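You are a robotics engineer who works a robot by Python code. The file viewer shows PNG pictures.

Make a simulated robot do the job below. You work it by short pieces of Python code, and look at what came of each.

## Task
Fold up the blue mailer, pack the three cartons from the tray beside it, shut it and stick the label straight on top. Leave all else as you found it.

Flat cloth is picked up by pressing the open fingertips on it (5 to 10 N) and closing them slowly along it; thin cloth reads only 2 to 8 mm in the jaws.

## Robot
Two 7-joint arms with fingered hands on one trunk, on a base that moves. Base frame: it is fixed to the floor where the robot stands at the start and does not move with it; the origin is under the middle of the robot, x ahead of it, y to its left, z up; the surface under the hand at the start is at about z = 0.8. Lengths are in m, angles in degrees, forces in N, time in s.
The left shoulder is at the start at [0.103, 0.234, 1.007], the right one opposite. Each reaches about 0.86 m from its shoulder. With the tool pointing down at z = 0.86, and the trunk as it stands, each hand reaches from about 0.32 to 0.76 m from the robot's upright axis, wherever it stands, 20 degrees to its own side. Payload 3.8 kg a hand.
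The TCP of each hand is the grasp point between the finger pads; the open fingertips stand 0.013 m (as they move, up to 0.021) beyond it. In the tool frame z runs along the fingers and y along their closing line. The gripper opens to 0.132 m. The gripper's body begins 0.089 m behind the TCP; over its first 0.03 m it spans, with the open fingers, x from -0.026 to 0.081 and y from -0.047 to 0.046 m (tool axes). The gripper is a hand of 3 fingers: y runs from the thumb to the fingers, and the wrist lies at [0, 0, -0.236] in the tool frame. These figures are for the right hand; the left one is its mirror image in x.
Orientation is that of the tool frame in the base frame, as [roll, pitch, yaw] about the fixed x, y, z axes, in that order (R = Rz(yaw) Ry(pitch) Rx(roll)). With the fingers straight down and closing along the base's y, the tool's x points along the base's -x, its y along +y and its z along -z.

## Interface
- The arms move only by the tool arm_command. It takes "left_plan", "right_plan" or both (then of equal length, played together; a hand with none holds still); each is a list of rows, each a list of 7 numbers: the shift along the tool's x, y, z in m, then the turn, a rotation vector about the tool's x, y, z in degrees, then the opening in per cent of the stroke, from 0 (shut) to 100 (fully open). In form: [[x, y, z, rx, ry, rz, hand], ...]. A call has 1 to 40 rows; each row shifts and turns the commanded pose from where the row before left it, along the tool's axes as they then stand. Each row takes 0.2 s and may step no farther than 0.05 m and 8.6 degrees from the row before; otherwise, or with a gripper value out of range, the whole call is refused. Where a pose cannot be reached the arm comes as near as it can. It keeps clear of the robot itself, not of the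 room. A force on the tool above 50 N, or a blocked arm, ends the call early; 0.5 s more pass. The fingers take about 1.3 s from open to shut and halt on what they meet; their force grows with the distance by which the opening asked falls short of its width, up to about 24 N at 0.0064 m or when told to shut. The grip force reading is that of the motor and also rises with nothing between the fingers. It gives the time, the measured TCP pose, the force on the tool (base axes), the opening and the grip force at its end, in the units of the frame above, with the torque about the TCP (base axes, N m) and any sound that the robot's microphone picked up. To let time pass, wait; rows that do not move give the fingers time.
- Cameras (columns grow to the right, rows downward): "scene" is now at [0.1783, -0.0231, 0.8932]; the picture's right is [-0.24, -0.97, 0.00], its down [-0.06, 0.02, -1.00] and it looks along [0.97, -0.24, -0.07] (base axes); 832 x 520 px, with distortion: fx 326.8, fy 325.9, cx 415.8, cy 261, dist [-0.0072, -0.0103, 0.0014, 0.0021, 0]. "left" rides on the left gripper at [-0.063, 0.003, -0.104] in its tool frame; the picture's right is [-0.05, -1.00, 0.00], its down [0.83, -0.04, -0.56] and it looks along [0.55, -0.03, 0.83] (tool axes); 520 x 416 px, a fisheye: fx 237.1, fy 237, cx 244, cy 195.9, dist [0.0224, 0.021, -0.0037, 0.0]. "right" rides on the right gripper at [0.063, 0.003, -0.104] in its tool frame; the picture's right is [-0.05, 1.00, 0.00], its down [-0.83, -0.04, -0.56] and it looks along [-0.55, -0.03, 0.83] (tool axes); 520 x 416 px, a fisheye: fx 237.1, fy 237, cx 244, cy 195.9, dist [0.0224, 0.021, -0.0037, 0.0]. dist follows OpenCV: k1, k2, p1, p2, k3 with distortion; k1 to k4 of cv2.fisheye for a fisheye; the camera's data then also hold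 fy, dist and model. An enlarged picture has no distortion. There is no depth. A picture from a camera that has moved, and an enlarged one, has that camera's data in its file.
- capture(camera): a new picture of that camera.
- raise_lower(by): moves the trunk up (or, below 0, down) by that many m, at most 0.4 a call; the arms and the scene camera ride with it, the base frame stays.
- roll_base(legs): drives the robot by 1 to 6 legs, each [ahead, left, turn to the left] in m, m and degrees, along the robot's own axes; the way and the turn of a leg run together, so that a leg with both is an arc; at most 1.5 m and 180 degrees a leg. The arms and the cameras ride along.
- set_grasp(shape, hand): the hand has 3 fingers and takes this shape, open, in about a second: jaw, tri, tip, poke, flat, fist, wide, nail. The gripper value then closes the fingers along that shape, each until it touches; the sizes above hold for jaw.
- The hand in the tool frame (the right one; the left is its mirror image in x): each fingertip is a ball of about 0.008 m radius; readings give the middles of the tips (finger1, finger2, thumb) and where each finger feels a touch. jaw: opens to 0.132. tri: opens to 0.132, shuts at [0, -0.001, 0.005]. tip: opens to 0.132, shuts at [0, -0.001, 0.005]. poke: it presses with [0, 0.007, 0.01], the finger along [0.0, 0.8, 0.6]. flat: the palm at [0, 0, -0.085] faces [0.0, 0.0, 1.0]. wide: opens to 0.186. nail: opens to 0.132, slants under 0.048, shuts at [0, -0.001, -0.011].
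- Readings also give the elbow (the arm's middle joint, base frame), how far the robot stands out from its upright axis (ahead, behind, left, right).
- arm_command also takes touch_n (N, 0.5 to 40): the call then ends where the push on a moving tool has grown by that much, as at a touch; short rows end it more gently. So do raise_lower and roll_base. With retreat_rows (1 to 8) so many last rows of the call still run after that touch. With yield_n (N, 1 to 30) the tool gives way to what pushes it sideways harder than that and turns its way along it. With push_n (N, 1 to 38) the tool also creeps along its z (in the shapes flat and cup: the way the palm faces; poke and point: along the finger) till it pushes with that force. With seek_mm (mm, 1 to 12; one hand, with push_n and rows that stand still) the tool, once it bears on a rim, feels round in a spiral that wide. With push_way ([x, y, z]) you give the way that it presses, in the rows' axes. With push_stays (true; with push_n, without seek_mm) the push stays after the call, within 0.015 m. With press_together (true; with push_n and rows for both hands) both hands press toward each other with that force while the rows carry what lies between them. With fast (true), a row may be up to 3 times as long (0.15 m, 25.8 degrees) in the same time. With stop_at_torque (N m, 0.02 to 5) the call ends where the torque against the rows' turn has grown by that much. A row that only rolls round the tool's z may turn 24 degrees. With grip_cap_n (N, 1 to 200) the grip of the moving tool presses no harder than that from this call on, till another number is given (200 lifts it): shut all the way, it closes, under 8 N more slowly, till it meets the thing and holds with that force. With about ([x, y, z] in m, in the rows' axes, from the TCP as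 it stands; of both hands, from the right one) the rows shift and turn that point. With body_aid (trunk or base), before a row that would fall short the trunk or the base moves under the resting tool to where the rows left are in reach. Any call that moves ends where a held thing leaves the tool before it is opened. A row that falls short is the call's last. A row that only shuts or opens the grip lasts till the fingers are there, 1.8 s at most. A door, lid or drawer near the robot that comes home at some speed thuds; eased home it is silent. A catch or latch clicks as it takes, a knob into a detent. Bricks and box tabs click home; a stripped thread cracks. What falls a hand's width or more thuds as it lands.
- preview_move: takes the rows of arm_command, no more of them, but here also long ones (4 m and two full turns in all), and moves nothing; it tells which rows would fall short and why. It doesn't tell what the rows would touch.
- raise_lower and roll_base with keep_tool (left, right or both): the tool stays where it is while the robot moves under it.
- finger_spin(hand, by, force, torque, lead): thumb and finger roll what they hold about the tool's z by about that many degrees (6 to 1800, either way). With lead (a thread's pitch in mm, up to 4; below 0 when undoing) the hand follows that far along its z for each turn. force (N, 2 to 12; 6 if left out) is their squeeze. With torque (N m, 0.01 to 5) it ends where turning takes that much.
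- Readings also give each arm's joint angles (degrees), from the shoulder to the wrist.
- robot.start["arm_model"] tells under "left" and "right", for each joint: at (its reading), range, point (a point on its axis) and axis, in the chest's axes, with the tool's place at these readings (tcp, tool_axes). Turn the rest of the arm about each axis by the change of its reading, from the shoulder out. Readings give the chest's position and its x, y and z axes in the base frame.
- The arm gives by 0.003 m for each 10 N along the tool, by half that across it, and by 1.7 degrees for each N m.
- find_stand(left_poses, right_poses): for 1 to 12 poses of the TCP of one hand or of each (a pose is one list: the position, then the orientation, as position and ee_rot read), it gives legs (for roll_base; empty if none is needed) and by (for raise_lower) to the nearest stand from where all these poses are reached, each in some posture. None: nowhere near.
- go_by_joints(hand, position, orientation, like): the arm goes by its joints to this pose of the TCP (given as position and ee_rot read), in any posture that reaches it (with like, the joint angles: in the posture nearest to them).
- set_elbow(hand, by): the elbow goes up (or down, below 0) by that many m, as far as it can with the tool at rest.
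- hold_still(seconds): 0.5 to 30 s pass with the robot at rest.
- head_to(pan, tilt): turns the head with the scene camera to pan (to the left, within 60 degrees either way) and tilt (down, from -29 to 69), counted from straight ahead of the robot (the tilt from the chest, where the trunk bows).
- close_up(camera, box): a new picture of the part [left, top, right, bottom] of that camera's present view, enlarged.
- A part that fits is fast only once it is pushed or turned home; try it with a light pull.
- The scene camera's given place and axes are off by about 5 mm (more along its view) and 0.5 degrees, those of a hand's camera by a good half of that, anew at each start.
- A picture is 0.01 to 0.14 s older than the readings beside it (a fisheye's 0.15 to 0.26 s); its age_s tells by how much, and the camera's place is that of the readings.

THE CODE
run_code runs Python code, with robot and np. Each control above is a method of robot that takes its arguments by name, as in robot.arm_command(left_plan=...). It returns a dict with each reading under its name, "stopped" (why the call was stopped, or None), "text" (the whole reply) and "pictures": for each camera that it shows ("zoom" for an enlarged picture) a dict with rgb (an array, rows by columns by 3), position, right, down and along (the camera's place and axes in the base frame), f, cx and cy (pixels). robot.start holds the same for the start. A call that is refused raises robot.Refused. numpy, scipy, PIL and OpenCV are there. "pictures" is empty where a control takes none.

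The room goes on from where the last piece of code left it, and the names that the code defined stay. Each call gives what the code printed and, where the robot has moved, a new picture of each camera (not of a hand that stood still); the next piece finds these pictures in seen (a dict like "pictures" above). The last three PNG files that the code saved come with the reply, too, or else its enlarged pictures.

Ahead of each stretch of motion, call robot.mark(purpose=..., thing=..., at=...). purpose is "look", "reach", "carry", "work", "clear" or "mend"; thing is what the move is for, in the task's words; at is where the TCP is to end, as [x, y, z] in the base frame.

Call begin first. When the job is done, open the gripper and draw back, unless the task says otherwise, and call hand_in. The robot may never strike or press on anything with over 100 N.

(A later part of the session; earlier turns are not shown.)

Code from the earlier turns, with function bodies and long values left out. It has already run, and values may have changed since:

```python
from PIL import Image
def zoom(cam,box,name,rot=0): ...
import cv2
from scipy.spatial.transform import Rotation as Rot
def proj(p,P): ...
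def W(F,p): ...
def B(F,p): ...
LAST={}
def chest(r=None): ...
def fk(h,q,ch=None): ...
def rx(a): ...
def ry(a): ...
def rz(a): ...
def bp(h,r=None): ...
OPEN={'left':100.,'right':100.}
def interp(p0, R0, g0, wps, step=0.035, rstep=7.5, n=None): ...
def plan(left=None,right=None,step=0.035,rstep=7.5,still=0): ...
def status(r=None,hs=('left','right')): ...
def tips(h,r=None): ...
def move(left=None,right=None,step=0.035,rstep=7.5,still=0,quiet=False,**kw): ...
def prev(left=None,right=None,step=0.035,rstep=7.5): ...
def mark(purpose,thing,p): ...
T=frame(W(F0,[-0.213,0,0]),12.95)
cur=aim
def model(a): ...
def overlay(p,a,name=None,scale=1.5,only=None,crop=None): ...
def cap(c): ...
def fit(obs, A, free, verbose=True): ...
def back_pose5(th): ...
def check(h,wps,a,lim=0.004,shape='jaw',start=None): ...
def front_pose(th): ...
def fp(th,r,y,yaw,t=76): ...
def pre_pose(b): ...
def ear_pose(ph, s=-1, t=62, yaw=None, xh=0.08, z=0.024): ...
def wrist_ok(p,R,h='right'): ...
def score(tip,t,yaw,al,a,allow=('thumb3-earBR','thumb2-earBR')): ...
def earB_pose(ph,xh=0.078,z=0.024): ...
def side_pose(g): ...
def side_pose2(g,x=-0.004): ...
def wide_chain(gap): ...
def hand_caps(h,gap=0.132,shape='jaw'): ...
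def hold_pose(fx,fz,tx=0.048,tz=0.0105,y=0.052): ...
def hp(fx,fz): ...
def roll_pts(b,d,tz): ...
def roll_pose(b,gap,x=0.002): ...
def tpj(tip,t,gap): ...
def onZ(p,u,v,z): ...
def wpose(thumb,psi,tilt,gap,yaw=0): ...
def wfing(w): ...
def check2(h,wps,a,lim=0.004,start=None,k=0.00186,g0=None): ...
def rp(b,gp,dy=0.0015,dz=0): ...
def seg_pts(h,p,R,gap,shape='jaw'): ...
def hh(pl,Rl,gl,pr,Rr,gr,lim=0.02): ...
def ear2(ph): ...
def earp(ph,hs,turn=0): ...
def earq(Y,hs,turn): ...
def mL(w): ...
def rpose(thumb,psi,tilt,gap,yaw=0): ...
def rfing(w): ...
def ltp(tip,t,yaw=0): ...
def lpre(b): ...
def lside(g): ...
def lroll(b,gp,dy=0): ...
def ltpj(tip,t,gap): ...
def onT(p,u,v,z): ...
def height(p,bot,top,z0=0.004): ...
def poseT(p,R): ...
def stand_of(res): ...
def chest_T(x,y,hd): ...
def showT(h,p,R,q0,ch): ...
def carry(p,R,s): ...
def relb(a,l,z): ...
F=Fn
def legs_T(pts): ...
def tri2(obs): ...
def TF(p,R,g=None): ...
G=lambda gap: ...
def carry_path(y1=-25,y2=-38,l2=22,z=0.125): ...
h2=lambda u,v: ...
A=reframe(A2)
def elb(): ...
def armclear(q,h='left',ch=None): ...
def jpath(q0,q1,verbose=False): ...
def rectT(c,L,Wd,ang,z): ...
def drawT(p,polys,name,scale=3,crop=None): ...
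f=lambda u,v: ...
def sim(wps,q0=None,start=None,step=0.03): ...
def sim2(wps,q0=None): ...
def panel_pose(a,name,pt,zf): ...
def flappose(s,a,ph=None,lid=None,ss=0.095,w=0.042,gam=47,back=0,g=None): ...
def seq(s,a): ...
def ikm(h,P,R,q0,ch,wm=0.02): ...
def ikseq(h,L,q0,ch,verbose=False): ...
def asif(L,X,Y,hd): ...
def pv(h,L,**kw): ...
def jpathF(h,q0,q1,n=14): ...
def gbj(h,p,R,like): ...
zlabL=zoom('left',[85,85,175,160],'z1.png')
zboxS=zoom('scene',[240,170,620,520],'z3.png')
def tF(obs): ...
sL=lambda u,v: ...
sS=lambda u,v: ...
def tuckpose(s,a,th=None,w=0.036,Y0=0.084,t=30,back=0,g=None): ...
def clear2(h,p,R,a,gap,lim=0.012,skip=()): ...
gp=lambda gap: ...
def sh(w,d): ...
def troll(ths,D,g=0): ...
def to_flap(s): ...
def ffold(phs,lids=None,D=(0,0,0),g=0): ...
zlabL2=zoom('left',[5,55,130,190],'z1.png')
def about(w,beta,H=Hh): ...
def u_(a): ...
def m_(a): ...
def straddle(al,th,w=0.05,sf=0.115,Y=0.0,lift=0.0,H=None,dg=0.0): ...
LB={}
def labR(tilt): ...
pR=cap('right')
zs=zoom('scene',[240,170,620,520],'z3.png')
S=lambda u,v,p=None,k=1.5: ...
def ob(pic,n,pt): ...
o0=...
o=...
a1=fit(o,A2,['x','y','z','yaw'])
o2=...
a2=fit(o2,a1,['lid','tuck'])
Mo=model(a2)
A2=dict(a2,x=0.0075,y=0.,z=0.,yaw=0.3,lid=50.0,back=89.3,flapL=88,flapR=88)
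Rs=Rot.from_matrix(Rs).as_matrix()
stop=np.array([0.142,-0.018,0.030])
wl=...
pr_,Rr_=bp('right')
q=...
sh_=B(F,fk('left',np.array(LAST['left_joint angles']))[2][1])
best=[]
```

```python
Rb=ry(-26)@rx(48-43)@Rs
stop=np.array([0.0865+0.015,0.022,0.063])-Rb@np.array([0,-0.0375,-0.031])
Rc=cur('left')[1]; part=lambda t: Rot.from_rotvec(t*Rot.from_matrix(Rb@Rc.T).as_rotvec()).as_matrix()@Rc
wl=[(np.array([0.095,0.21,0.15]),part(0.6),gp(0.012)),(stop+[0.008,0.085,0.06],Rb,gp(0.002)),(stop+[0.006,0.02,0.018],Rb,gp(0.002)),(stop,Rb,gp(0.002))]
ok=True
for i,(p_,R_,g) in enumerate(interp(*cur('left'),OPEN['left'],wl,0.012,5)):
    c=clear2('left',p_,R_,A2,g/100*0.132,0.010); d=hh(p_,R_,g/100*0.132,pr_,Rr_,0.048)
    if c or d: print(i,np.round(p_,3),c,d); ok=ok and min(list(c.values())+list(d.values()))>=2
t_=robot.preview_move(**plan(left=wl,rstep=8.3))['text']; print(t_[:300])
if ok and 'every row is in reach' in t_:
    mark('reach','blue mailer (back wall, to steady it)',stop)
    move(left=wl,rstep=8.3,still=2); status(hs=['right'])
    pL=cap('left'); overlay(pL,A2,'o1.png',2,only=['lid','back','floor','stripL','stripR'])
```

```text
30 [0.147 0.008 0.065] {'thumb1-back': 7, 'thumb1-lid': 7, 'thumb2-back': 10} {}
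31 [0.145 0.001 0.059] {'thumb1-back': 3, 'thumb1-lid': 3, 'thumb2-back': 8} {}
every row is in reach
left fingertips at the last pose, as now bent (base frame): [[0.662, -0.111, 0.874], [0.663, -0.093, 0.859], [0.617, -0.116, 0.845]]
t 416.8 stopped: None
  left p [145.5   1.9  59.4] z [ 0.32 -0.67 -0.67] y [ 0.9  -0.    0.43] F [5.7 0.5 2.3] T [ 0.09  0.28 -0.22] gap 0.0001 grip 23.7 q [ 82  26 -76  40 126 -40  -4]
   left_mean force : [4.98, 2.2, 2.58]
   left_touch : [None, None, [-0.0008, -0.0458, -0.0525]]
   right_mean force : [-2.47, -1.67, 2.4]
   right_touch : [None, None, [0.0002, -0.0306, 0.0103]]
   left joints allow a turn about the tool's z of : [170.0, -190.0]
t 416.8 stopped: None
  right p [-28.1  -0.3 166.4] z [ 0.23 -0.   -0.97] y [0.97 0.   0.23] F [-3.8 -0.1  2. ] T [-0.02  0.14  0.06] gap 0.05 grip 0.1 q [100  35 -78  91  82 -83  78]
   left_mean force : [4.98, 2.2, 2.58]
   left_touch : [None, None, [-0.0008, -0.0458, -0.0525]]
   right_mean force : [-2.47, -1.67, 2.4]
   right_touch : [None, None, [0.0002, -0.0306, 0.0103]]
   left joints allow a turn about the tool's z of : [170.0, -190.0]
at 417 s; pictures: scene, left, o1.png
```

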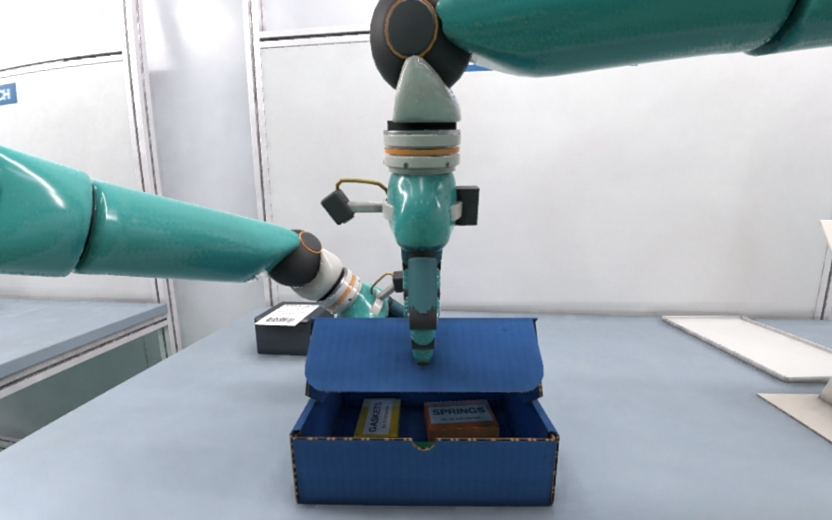

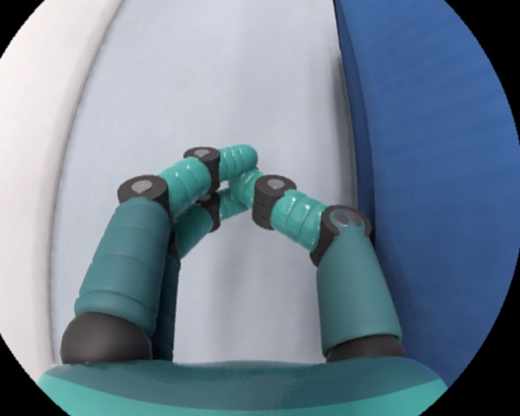

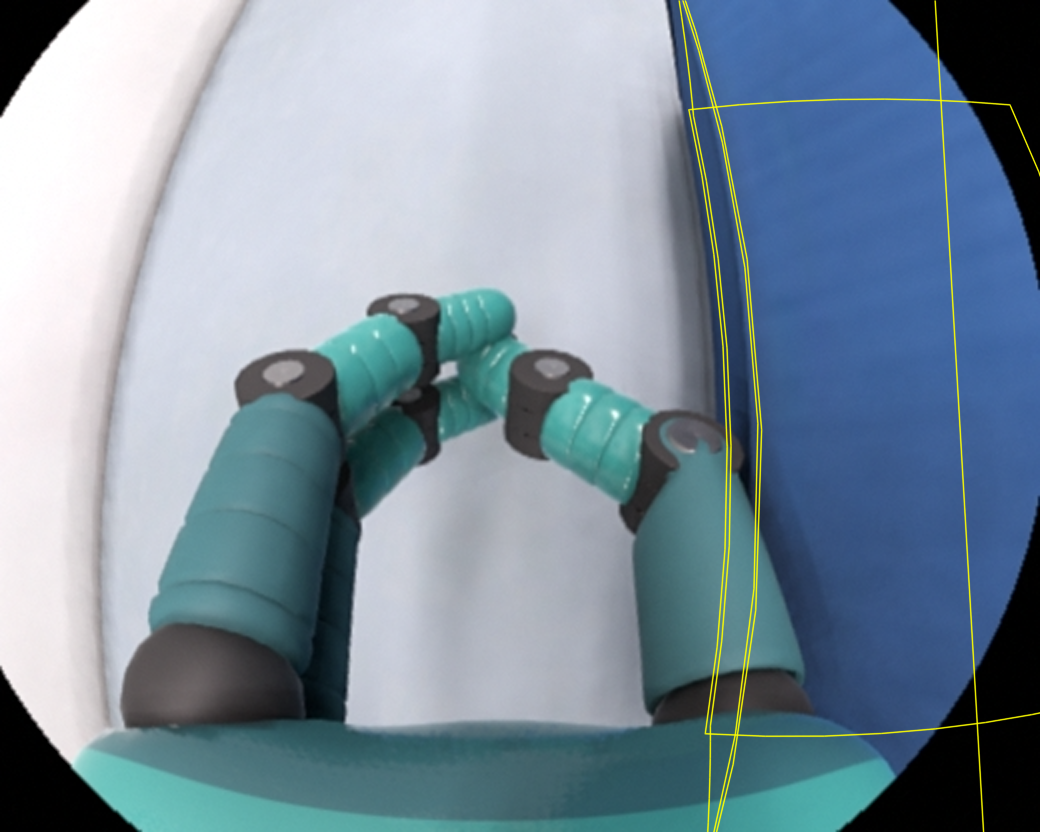

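```python
zs=zoom('scene',[240,170,620,520],'z3.png'); overlay(zs,A2,'z3.png',1.5,only=['lid','tuck','front','stripR','stripL'])
pR=cap('right'); overlay(pR,A2,'o1.png',2,only=['lid','tuck','front'])
print(zs['position']-zboxS['position'],zs['along']-zboxS['along']); print(np.round(tips('right'),4))
```

```text
[ 0.0e+00 -1.0e-04  1.7e-03] [0.     0.     0.0001]
[[ 0.0042  0.0115  0.1684]
 [ 0.0038 -0.0125  0.1688]
 [-0.0612 -0.0006  0.1547]]
at 417 s; pictures: z3.png, o1.png
```

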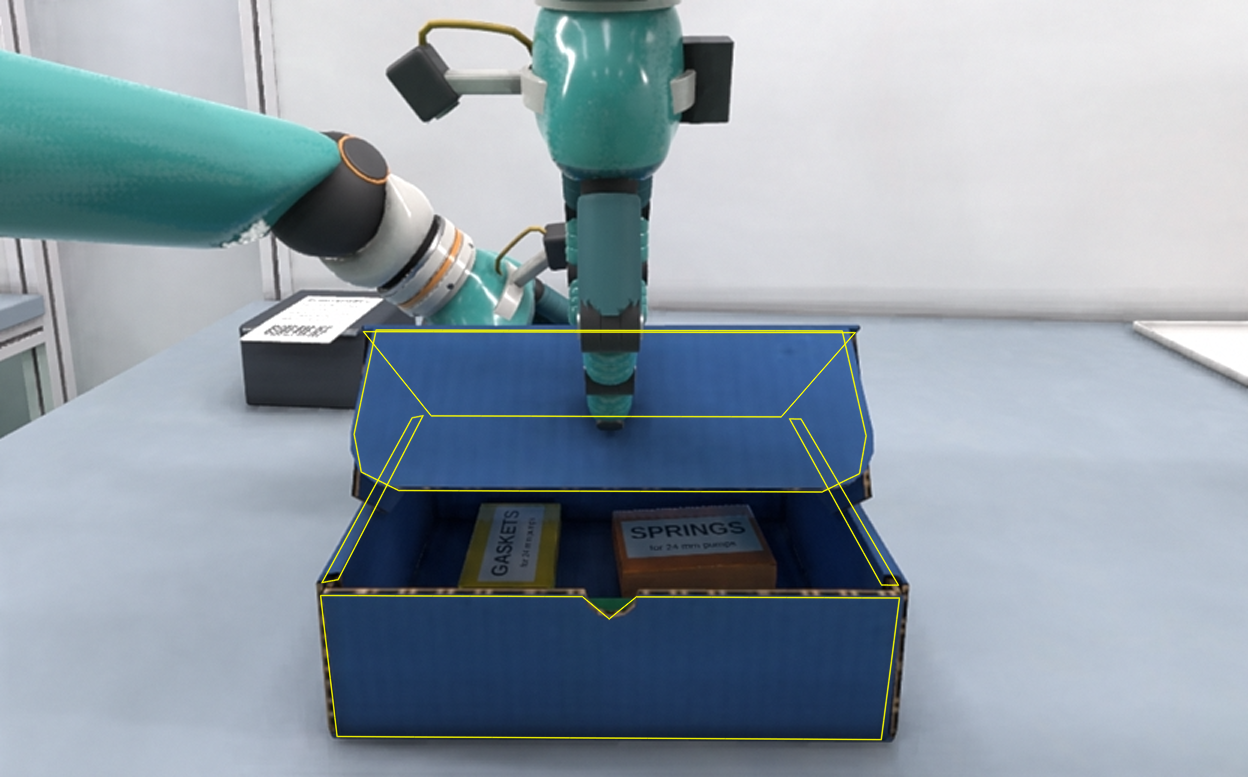

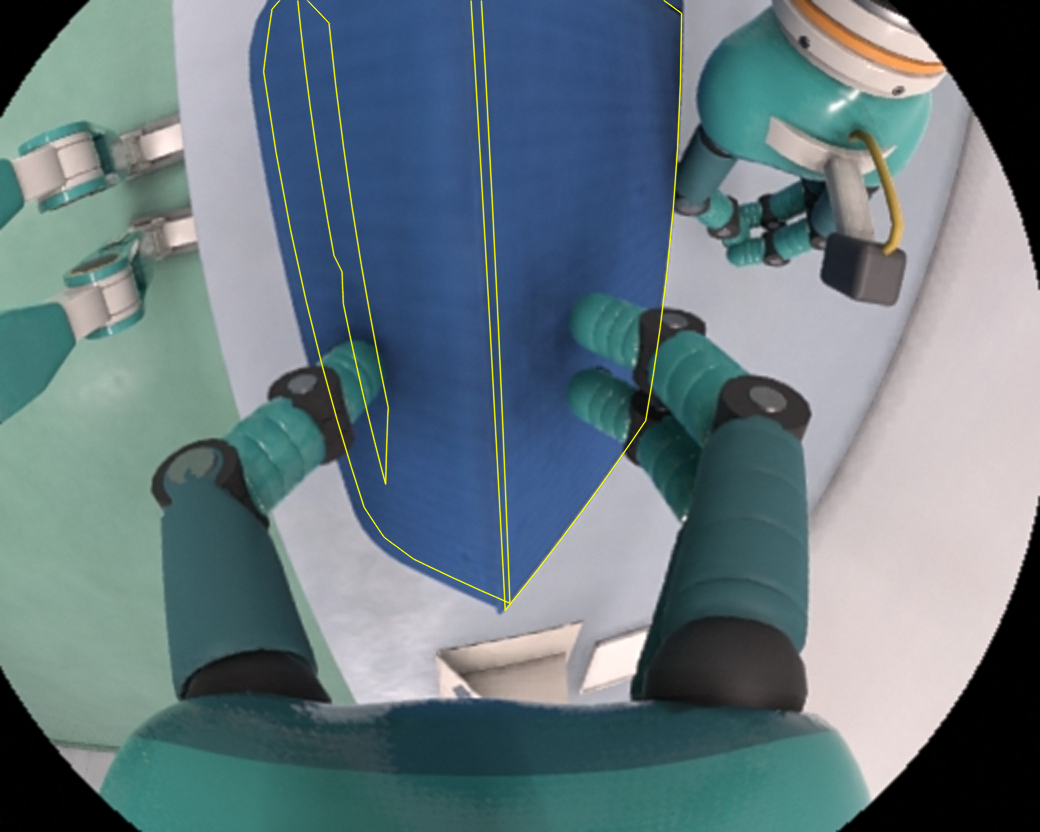

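```python
from scipy.optimize import brentq
Hh=np.array([0.0855,0,0.0775])
def straddle2(al,th,w,d=0.0665,Y=0.0,lift=0.0,g=None):
    Pt=Hh+0.149*u_(al)+w*u_(al-th)+0.0078*m_(al-th)
    sf=brentq(lambda s:np.linalg.norm(Hh+s*u_(al)+0.009*m_(al)-Pt)-d,0.03,0.149); Pf=Hh+sf*u_(al)+0.009*m_(al)
    y=(Pf-Pt)/d; x=np.array([0,1.,0]); z=np.cross(x,y)
    return ((Pf+Pt)/2+[0,Y,0]+0.0005*y-(0.0045+lift)*z,np.stack([x,y,z],1),g)
fin=[straddle2(*v) for v in ((40,88,0.039),(39.5,94,0.040),(39,100,0.041),(38,105,0.042),(35,105,0.042),(32,105,0.042))]
for w in fin: print(np.round(w[0],4),np.round(w[1][:,2],2))
t_=robot.preview_move(**plan(right=fin+[straddle2(21,104,0.042)],rstep=5))['text']; print(t_[:200])
if 'every row is in reach' in t_:
    mark('work','blue mailer (tuck flap and lid)',straddle2(21,104,0.042)[0])
    move(right=fin,rstep=5,still=2); status(hs=['left'])
    A2.update(x=0.009,lid=180-89.3-32,tuck=105)
    zs=zoom('scene',[240,170,620,520],'z3.png'); overlay(zs,A2,'z3.png',1.5,only=['lid','tuck','front','stripR','stripL'])
    pR=cap('right'); overlay(pR,A2,'o1.png',2,only=['lid','tuck','front']); print(np.round(tips('right'),4))
```

```text
[-0.0274  0.      0.1574] [ 0.1   0.   -0.99]
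[-0.0263  0.      0.1537] [ 0.15  0.   -0.99]
[-0.0247  0.      0.1499] [ 0.19  0.   -0.98]
[-0.0236  0.      0.1455] [ 0.22  0.   -0.97]
[-0.027   0.      0.1397] [ 0.27  0.   -0.96]
[-0.0301  0.      0.1337] [ 0.32  0.   -0.95]
every row is in reach
right fingertips at the last pose, as now bent (base frame): [[0.488, -0.143, 0.922], [0.495, -0.166, 0.923], [0.436, -0.173, 0.89]]
t 418.8 stopped: None
  right p [-31.1  -1.2 135.3] z [ 0.32  0.   -0.95] y [0.95 0.   0.32] F [-4.2 -1.   3.2] T [0.01 0.13 0.01] gap 0.0488 grip 0.0 q [ 97  35 -80  97  73 -80  84]
   left_mean force : [4.42, 2.31, 2.3]
   left_touch : [None, None, [-0.0014, -0.0445, -0.0527]]
   right_mean force : [-3.04, -1.53, 3.7]
   right_touch : [None, None, [0.0004, -0.0283, 0.008]]
   right joints allow a turn about the tool's z of : [90.0, -260.0]
t 418.8 stopped: None
  left p [145.2   1.7  59.5] z [ 0.32 -0.67 -0.67] y [ 0.9  -0.01  0.43] F [5.3 0.7 2.8] T [ 0.07  0.23 -0.23] gap 0.0001 grip 24.0 q [ 82  26 -76  41 126 -40  -4]
   left_mean force : [4.42, 2.31, 2.3]
   left_touch : [None, None, [-0.0014, -0.0445, -0.0527]]
   right_mean force : [-3.04, -1.53, 3.7]
   right_touch : [None, None, [0.0004, -0.0283, 0.008]]
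   right joints allow a turn about the tool's z of : [90.0, -260.0]
[[ 0.0009  0.0106  0.1404]
 [ 0.0005 -0.0134  0.1406]
 [-0.0611 -0.0012  0.1208]]
at 419 s; pictures: scene, right, z3.png, o1.png
```

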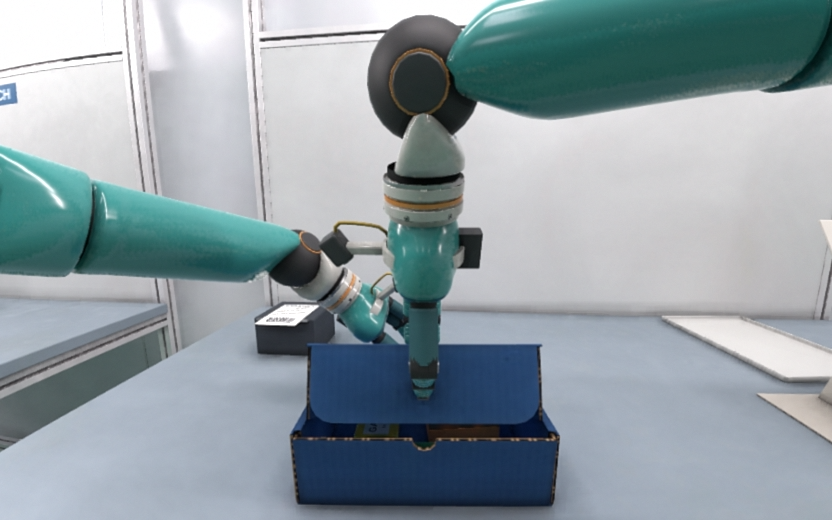

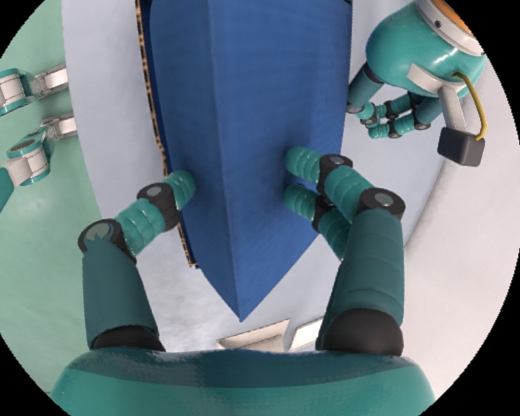

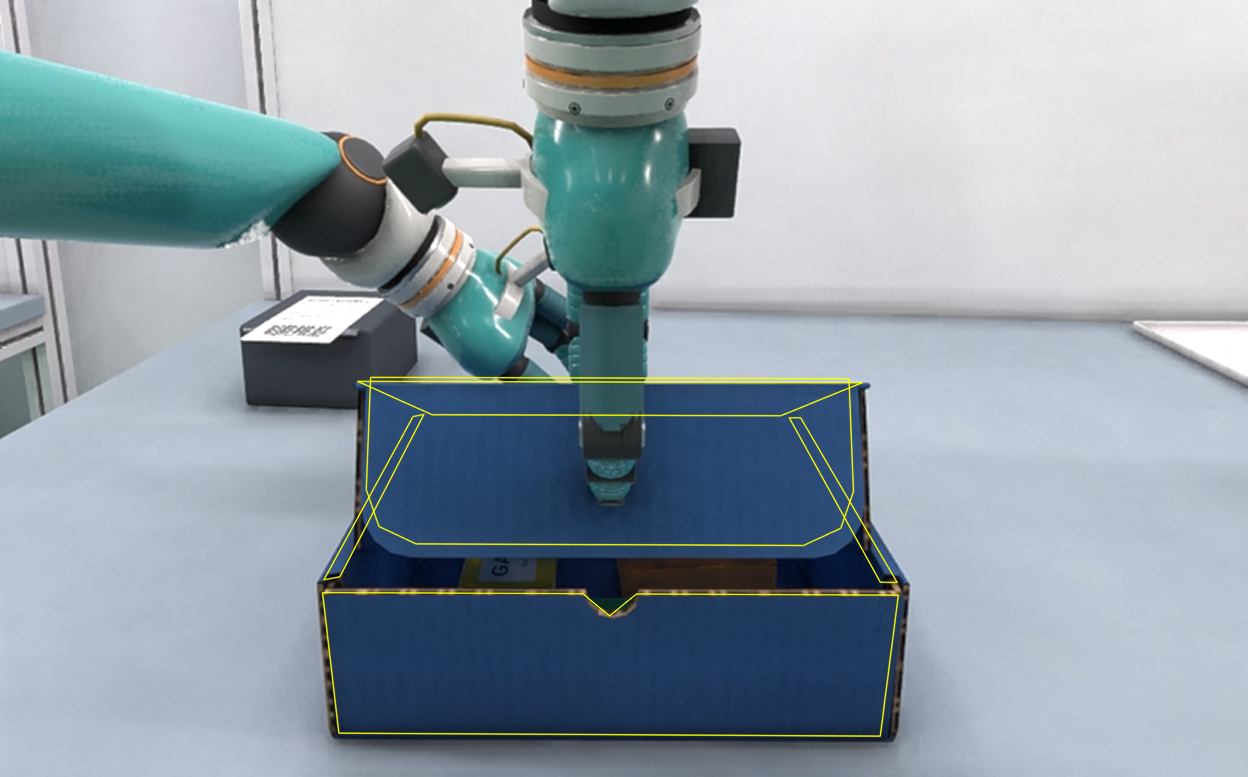

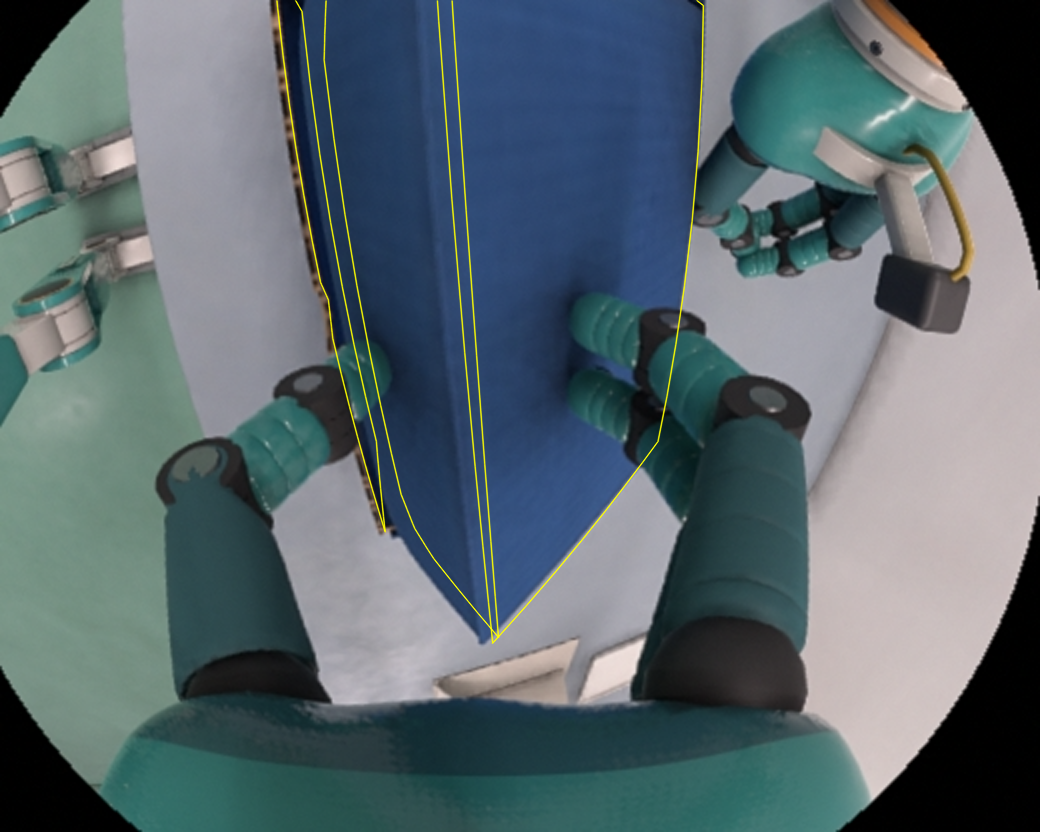

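```python
zr=zoom('right',[120,0,260,330],'z1.png')
o=[ob(S(316,589),'front',(-0.153,0.1215,0.)),ob(S(908,592),'front',(-0.153,-0.1215,0.)),ob(S(330,738),'front',(-0.0755,0.1215,0.)),ob(S(897,741),'front',(-0.0755,-0.1215,0.))]
a1=fit(o,A2,['x','y','z','yaw']); a1['x']-=0.0015; a1['y']+=0.001
o2=[ob(S(357,384),'lid',(0.3005,0.1095,0.)),ob(S(869,384),'lid',(0.3005,-0.1095,0.)),ob(S(412,557),'tuck',(0.369,0.082,0.)),ob(S(812,557),'tuck',(0.369,-0.082,0.)),ob(S(484,640,pR,2),'lid',(0.3005,-0.1095,0.)),ob(S(302,40,pR,2),'tuck',(0.369,0.082,0.))]
a2=fit(o2,a1,['lid','tuck','back'])
Mo=model(a2); tip=(Mo['Ttuck']@[0.369,0,0,1])[:3]; hg=(Mo['Tback']@[0.151,0,0.0015,1])[:3]
print('tip',tip,'hinge',hg,'radius',np.linalg.norm(tip-hg),'wall inner top',Mo['front'][1],'clear',hg[0]-np.linalg.norm(tip-hg)-Mo['front'][1][0])
overlay(zr,a2,'z1.png',2,only=['lid','tuck','front'])
```

```text
{'x': 0.0102, 'y': -0.0013, 'z': 0.0, 'yaw': 0.2887} [-1  0  2  0  1  0 -2  0]
{'lid': 59.3858, 'tuck': 103.639, 'back': 90.131} [-1  0 -2  1  0  1 -2  1  1  3  0 17]
tip [-0.06530524 -0.0006729   0.08648039] hinge [8.45275589e-02 8.20805253e-05 7.64998040e-02] radius 0.15016674145929162 wall inner top [-0.07103383 -0.11870326  0.07538847] clear 0.00539465125800434
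at 419 s; pictures: z1.png
```

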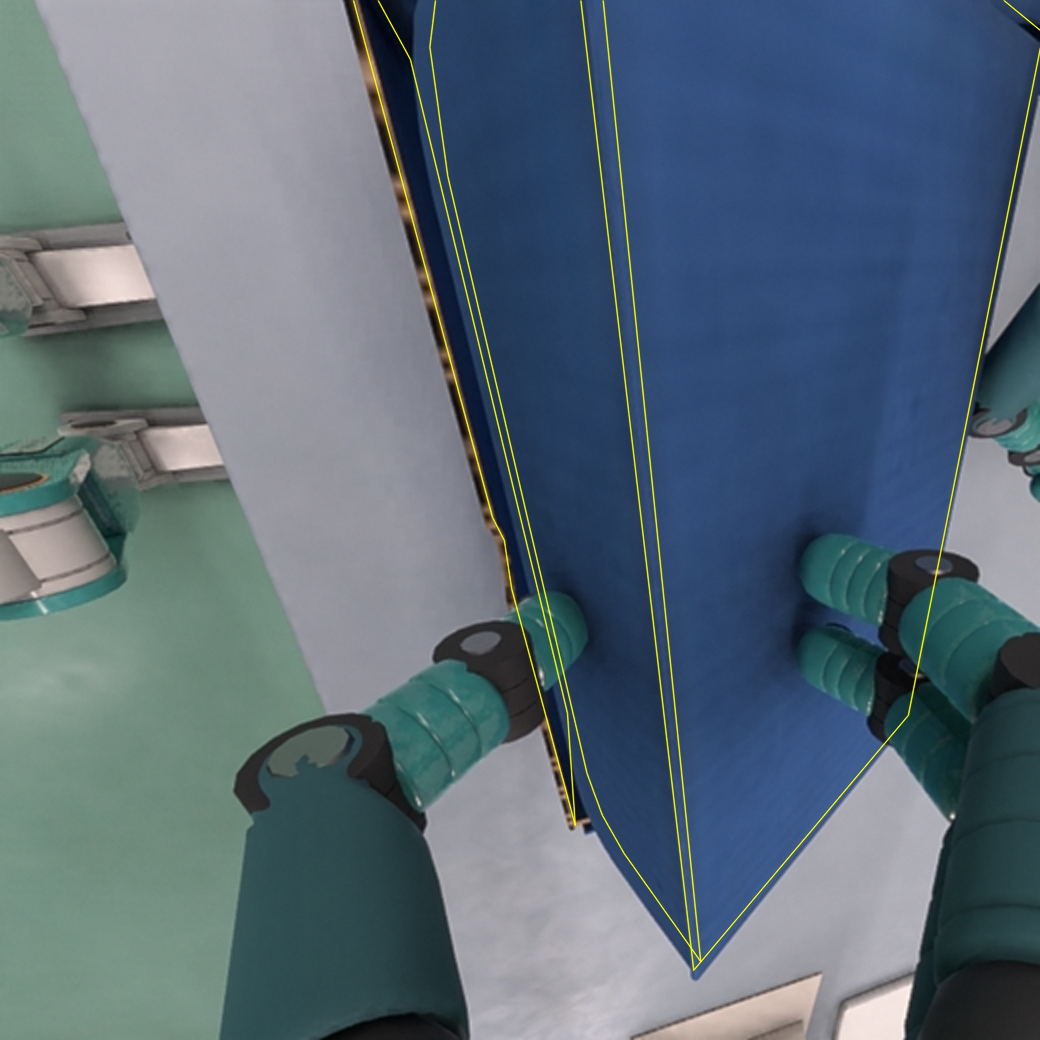

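```python
fin=[straddle2(al,105.5,0.042) for al in (29.5,27,24.5,22)]
move(right=fin,rstep=5,still=1); status(hs=['left']); print(np.round(tips('right'),4))
zs=zoom('scene',[270,330,580,520],'z3.png')
```

```text
t 420.1 stopped: None
  right p [-40.8  -0.8 113.6] z [ 0.48  0.   -0.88] y [0.88 0.   0.48] F [-4.4  0.5  3.4] T [-0.    0.16 -0.03] gap 0.0479 grip 0.0 q [ 96  36 -85 106  58 -79  96]
   left_touch : [None, None, [-0.0007, -0.045, -0.0524]]
   right_touch : [None, None, [0.0002, -0.0271, 0.0082]]
   right joints allow a turn about the tool's z of : [150.0, -290.0]
t 420.1 stopped: None
  left p [145.2   1.7  59.6] z [ 0.32 -0.67 -0.67] y [ 0.9  -0.    0.44] F [5.1 0.4 1.8] T [ 0.03  0.15 -0.19] gap 0.0001 grip 24.2 q [ 82  27 -76  41 126 -40  -4]
   left_touch : [None, None, [-0.0007, -0.045, -0.0524]]
   right_touch : [None, None, [0.0002, -0.0271, 0.0082]]
   right joints allow a turn about the tool's z of : [150.0, -290.0]
[[-0.0101  0.0111  0.1241]
 [-0.0105 -0.0129  0.1243]
 [-0.0678 -0.0007  0.0942]]
at 420 s; pictures: scene, right, z3.png
```

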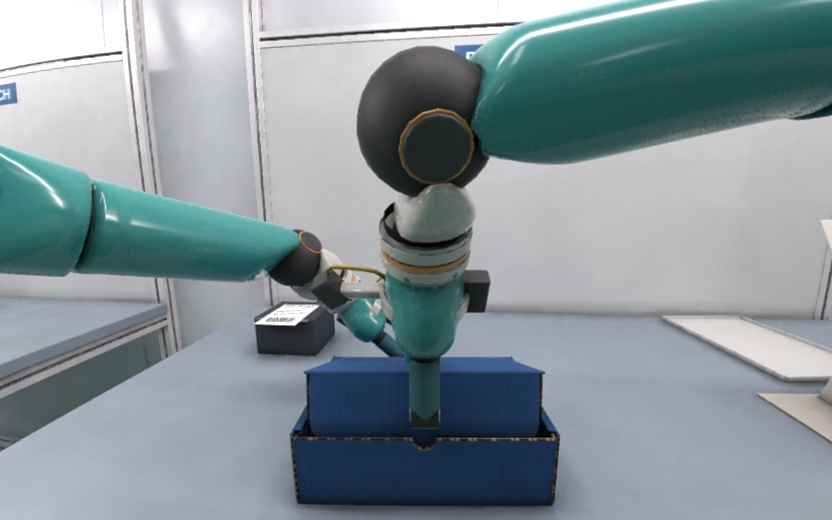

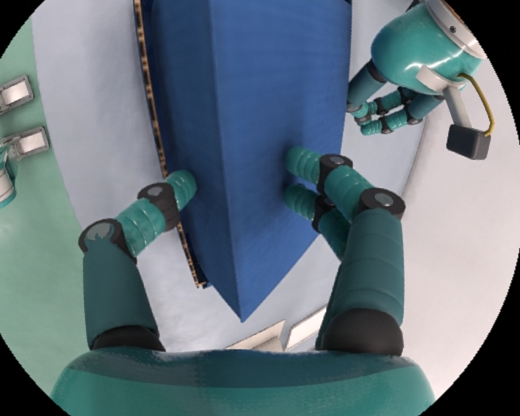

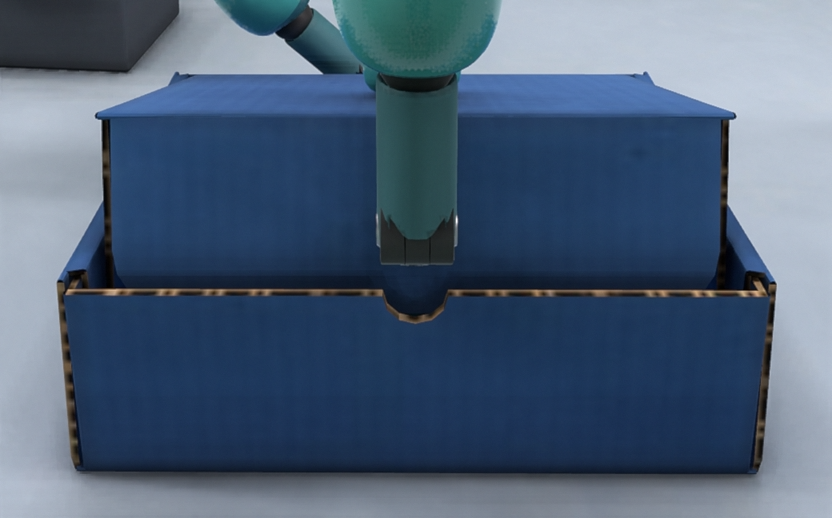

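```python
Hh=np.array([0.0845,0,0.0770])
def press(al,psi,sf=0.1054,Y=0.0,d=0.0655):
    Pf=Hh+sf*u_(al)+0.009*m_(al); ps=np.radians(psi); y=np.array([np.cos(ps),0,np.sin(ps)]); x=np.array([0,1.,0]); z=np.cross(x,y)
    return (Pf+[0,Y,0]-(d/2-0.0005)*y-0.005*z,np.stack([x,y,z],1),None)
mark('work','blue mailer (lid)',press(-1,-8)[0])
move(right=[press(*v) for v in ((19.5,24),(17,19.5),(14,14),(11,9),(8,4),(5,-1),(3,-5))],rstep=6); print(np.round(tips('right'),4))
move(right=[press(-2.5,-8)],step=0.002,touch_n=7,still=0); status(hs=['left']); print(np.round(tips('right'),4))
zs=zoom('scene',[270,330,580,520],'z3.png')
```

```text
t 422.0 stopped: None
  right p [-50.6  -0.6 101.9] z [-0.08  0.01 -1.  ] y [ 1.    0.   -0.08] F [0.8 0.6 2.5] T [-0.03 -0.05  0.01] gap 0.0475 grip 0.1 q [ 94  29 -78  76  93 -85  66]
   right_touch : [None, [-0.0131, 0.0308, 0.0143], None]
   right joints allow a turn about the tool's z of : [100.0, -230.0]
[[-0.0196  0.0119  0.0943]
 [-0.0201 -0.0121  0.0932]
 [-0.0838 -0.0003  0.1004]]
t 423.3 stopped: None
  right p [-51.7   1.2  92.8] z [-0.14  0.   -0.99] y [ 0.99 -0.   -0.14] F [1.1 0.2 6.5] T [ 0.05 -0.21 -0.05] gap 0.0471 grip 0.0 q [ 93  28 -78  72  95 -87  64]
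   left_touch : [None, None, [-0.001, -0.0454, -0.0542]]
   right_touch : [[0.0111, 0.0317, 0.0139], [-0.0132, 0.031, 0.0143], None]
   right joints allow a turn about the tool's z of : [110.0, -230.0]
t 423.3 stopped: None
  left p [144.2   0.2  58.7] z [ 0.33 -0.67 -0.67] y [0.9  0.   0.44] F [ 0.3 -0.1 -0.2] T [0.02 0.03 0.01] gap 0.0001 grip 23.5 q [ 82  27 -76  42 125 -39  -4]
   left_touch : [None, None, [-0.001, -0.0454, -0.0542]]
   right_touch : [[0.0111, 0.0317, 0.0139], [-0.0132, 0.031, 0.0143], None]
   right joints allow a turn about the tool's z of : [110.0, -230.0]
[[-0.0211  0.0135  0.0835]
 [-0.0217 -0.0105  0.0825]
 [-0.085   0.0015  0.0931]]
at 423 s; pictures: scene, right, z3.png
```

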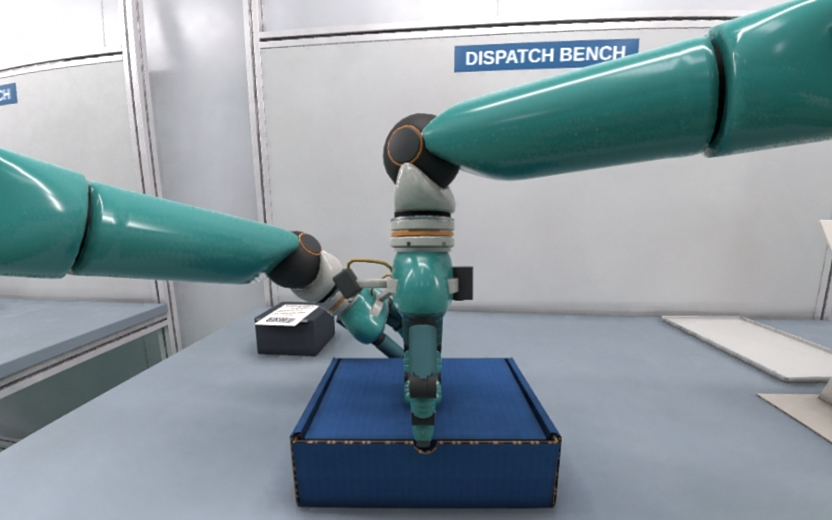

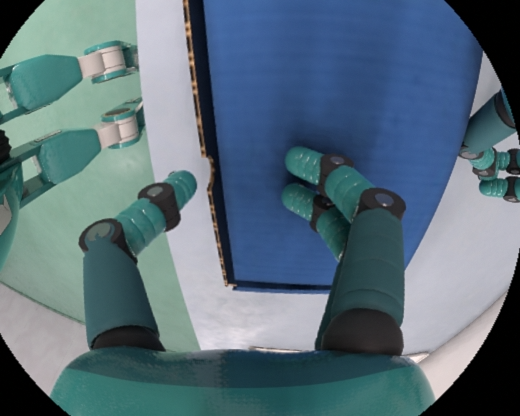

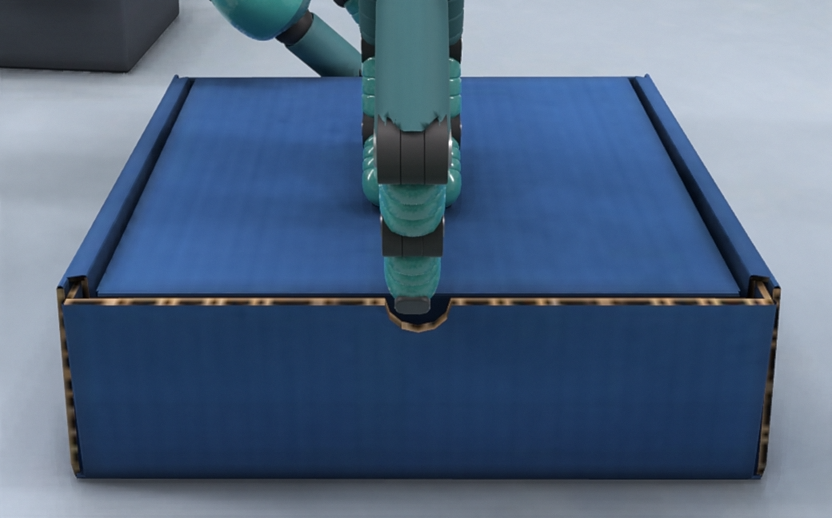

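```python
p,R=cur('right')
mark('clear','blue mailer',[0.0,0.0,0.16])
Rv=np.stack([[0,1.,0],[1.,0,0],[0,0,-1.]],1)
Rc=cur('left')[1]; pw,Rw,_=TF([0.27,0.302,0.105],labR(10))
part=lambda t: Rot.from_rotvec(t*Rot.from_matrix(Rw@Rc.T).as_rotvec()).as_matrix()@Rc
wl=[(stop+[0.008,0.02,0.018],Rb,gp(0.004)),(stop+[0.008,0.085,0.06],Rb,gp(0.004)),(np.array([0.13,0.20,0.15]),part(0.5),gp(0.02)),(pw,Rw,gp(0.035))]
wr=[(p+[0,0,0.008],R,None),(p+[0,0,0.02],R,None),(p+[0.01,0,0.06],Rv,None),(np.array([0.02,0.0,0.175]),Rv,gp(0.02))]
P_=plan(wl,wr,rstep=8.3); t_=robot.preview_move(**P_)['text']; print(len(P_['left_plan']),t_[:300])
A2.update(x=0.008,lid=90,tuck=88,back=90,flapL=88,flapR=88)
DISP=B(F,W(T,np.array([[x,y,0.08] for x in np.linspace(0.345,0.485,8) for y in np.linspace(0.243,0.361,7)])))
n=len(P_['left_plan']); Ls=interp(*cur('left'),OPEN['left'],wl,0.035,8.3,n); Rs_=interp(*cur('right'),OPEN['right'],wr,0.035,8.3,n)
for i,(l,r_) in enumerate(zip(Ls,Rs_)):
    c=clear2('left',l[0],l[1],A2,l[2]*0.00132,0.008); d=hh(l[0],l[1],l[2]*0.00132,r_[0],r_[1],r_[2]*0.00132,0.03)
    dd=min(np.linalg.norm(P[:,None]-DISP[None],axis=2).min()-rad for n_,P,rad in seg_pts('left',l[0],l[1],l[2]*0.00132))
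    print(i,np.round(l[0],3),np.round(r_[0],3),c,d,round(dd,3))
```

```text
12 every row is in reach
left fingertips at the last pose, as now bent (base frame): [[0.557, 0.131, 0.906], [0.551, 0.154, 0.906], [0.551, 0.142, 0.905]]
right fingertips at the last pose, as now bent (base frame): [[0.546, -0.125, 0.97], [0.552, -0.148, 0.97], [0.488, -0.156, 0.971]]
0 [0.153 0.021 0.077] [-0.053 -0.     0.099] {} {} 0.103
1 [0.153 0.043 0.091] [-0.053 -0.     0.111] {} {} 0.094
2 [0.153 0.065 0.105] [-0.05  -0.     0.121] {} {} 0.091
3 [0.153 0.086 0.119] [-0.048 -0.     0.131] {} {} 0.094
4 [0.147 0.115 0.127] [-0.045 -0.     0.141] {} {} 0.091
5 [0.142 0.143 0.134] [-0.043 -0.     0.151] {} {} 0.079
6 [0.136 0.172 0.142] [-0.032 -0.     0.155] {} {} 0.079
7 [0.13 0.2  0.15] [-0.022 -0.     0.159] {} {} 0.091
8 [0.132 0.216 0.139] [-0.011 -0.     0.163] {} {} 0.083
9 [0.133 0.232 0.128] [-0.001 -0.     0.167] {} {} 0.076
10 [0.135 0.248 0.116] [ 0.01  -0.     0.171] {} {} 0.071
11 [0.137 0.264 0.105] [0.02  0.    0.175] {} {} 0.067
at 423 s; pictures: scene
```

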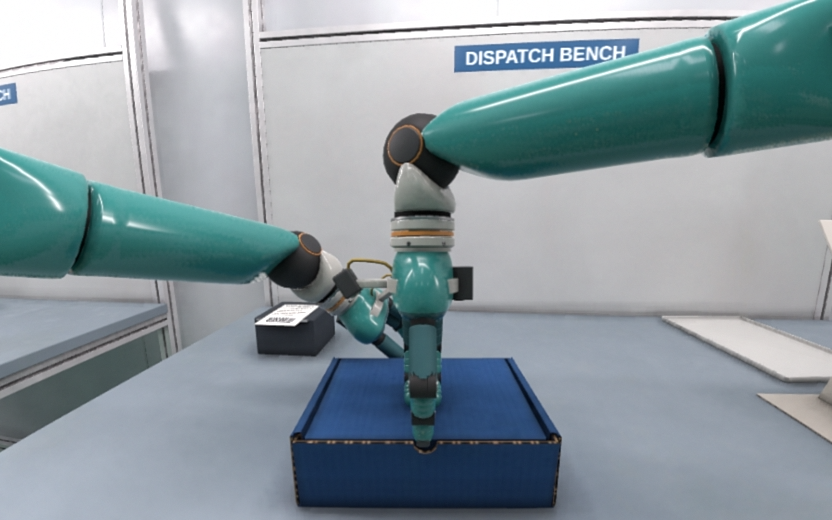

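```python
move(right=[(p+[0,0,0.012],R,None)],step=0.006,still=2)
rt=LAST.get('right_touch'); print(rt)
if not rt or all(t is None for t in rt):
    wr=wr[1:]
    robot.mark(purpose='reach',thing='label',at=[float(v) for v in W(T,[0.352,0.302,0.078])])
    move(wl,wr,rstep=8.3,still=2)
zs=zoom('scene',[270,330,580,520],'z3.png')
```

```text
t 424.1 stopped: None
  right p [-5.290e+01 -1.000e-01  1.028e+02] z [-0.14  0.   -0.99] y [ 0.99 -0.   -0.14] F [ 0.3  0.1 -0.5] T [-0.01 -0.01 -0.01] gap 0.0471 grip 0.0 q [ 94  28 -77  72  96 -88  64]
   left_mean force : [0.25, -0.15, -0.05]
   right_mean force : [-0.2, -0.27, 0.12]
   right joints allow a turn about the tool's z of : [110.0, -230.0]
None
t 427.8 stopped: None
  left p [135.5 264.9 105.8] z [ 0.98 -0.09 -0.18] y [ 0.18 -0.02  0.98] F [-0.5 -0.7 -0.2] T [ 0.01 -0.    0.  ] gap 0.035 grip 0.1 q [ 44  52 -50  92 -26 -36  93]
  right p [ 18.6   0.9 175.2] z [-0.  0. -1.] y [ 1. -0. -0.] F [-0.3 -0.  -0.4] T [-0.02  0.01 -0.02] gap 0.0206 grip 0.0 q [101  25 -74  59  93 -91  55]
   left_mean force : [0.24, 0.2, 0.02]
   right_mean force : [0.1, 0.09, -0.1]
   left joints allow a turn about the tool's z of : [330.0, -220.0]
   right joints allow a turn about the tool's z of : [120.0, -220.0]
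at 428 s; pictures: scene, right, left, z3.png
```

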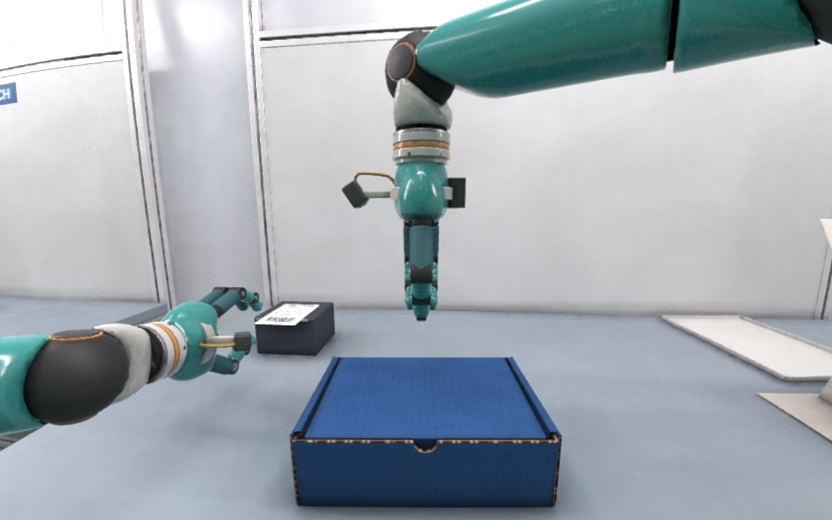

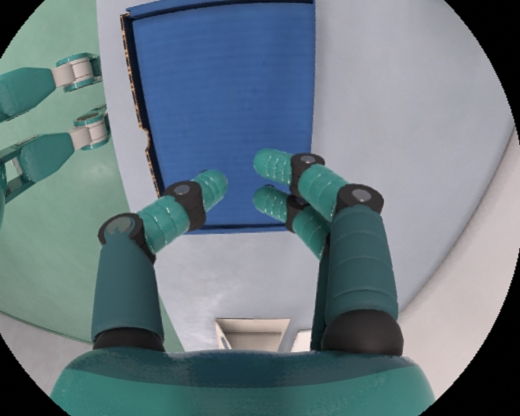

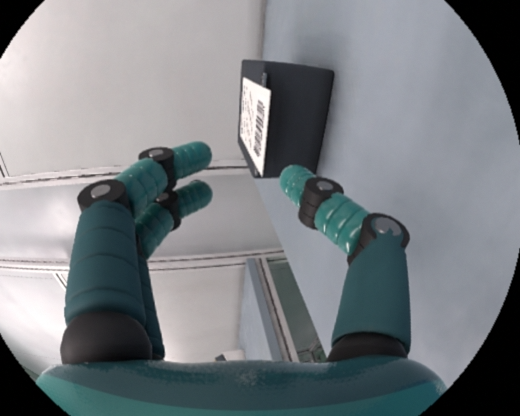

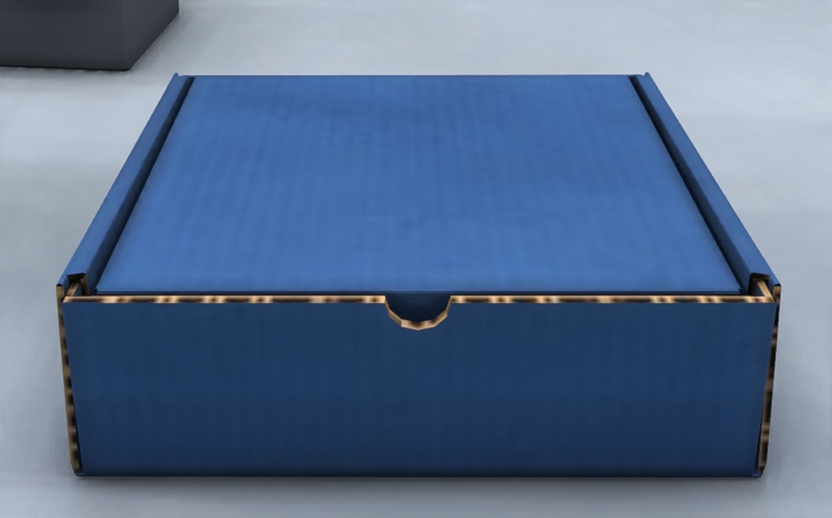

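```python
zl3=zoom('left',[220,50,340,190],'z1.png')
im=cv2.resize(zl3['rgb'],None,fx=2,fy=2,interpolation=cv2.INTER_CUBIC)
poly=np.array([LB[k] for k in ('NL','NR','FR','FL')]); uv=proj(zl3,W(T,poly)); print(uv*2)
cv2.polylines(im,[np.round((uv*2+0.5)*8).astype(np.int32)],True,(0,255,0),1,cv2.LINE_AA,3); Image.fromarray(im).save('z1.png')
```

```text
[[335.35326349 964.18603279]
 [387.93543809 392.90715783]
 [224.36822672 287.04481044]
 [209.1207481  699.22779118]]
at 428 s; pictures: z1.png
```

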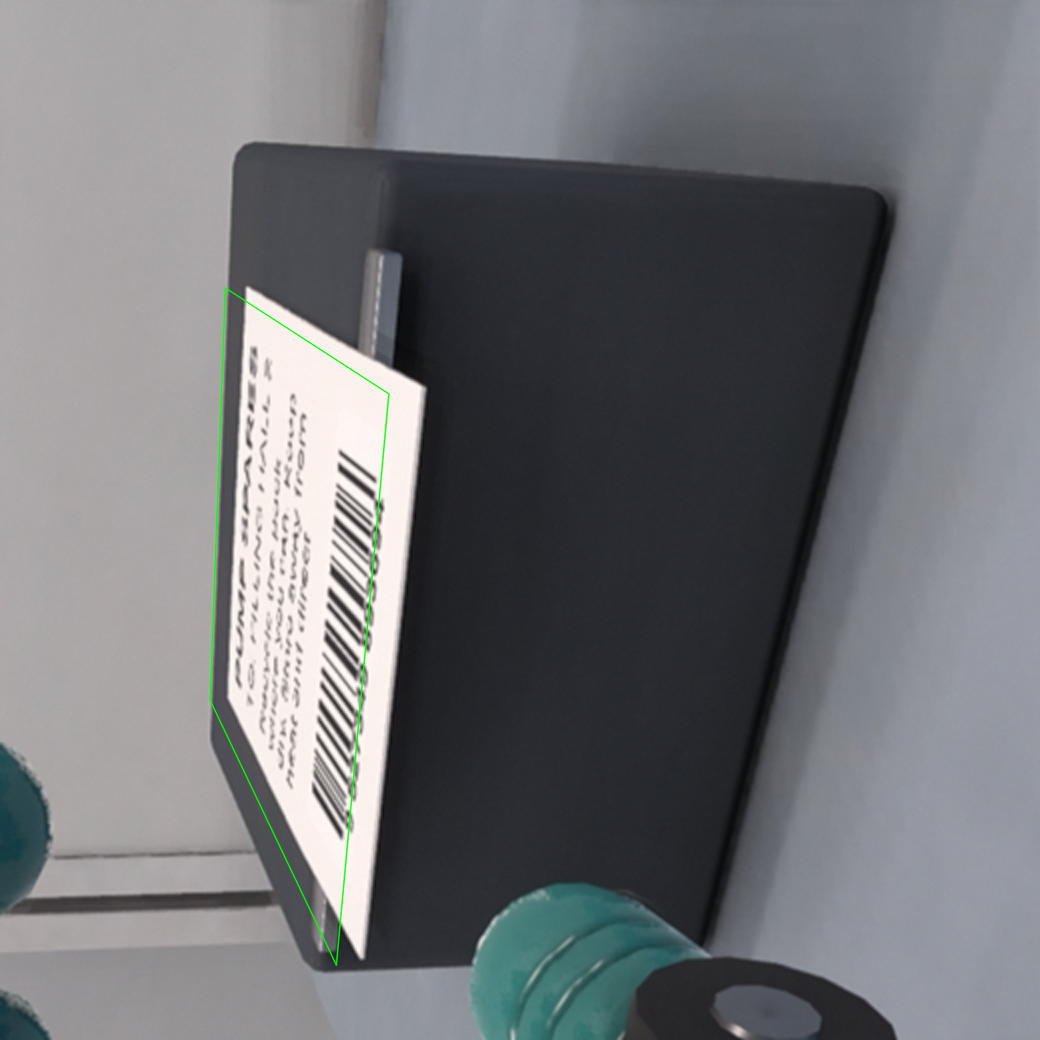

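```python
k2=lambda u,v:(zl3,(u+0.5)/2-0.5,(v+0.5)/2-0.5)
for n,obs in dict(FL=[(zlabL,155,256),(zlabL2,176,276),k2(227,699)],FR=[(zlabL,306,195),(zlabL2,317,212),k2(246,286)],NR=[(zlabL,421,338),(zlabL2,412,368),k2(426,387)],NL=[(zlabL2,267,446),k2(364,960)],bar=[(zlabL2,413,322),k2(385,251)],botNR=[(zlabL2,489,367),k2(893,195)]).items():
    X,e=tri2(obs); print(n,X,e)
    if len(n)==2: LB[n]=X
print('len',np.linalg.norm(LB['FL']-LB['NL']),np.linalg.norm(LB['FR']-LB['NR']),'wid',np.linalg.norm(LB['FL']-LB['FR']),np.linalg.norm(LB['NL']-LB['NR']))
d=(LB['FL']+LB['FR']-LB['NL']-LB['NR']); print('heading',np.degrees(np.arctan2(d[1],d[0])))
```

```text
FL [0.4664 0.3424 0.0753] 0.0015
FR [0.4668 0.2651 0.0747] 0.0015
NR [0.351  0.2646 0.0738] 0.002
NL [0.3537 0.3446 0.0718] 0.001
bar [0.3773 0.2532 0.0724] 0.0012
botNR [ 0.3858  0.2446 -0.0018] 0.0017
len 0.1127757952754047 0.11580457676620559 wid 0.07730336344558364 0.08007053140825283
heading -0.4262627051093622
at 428 s; pictures: none, as the robot has not moved
```

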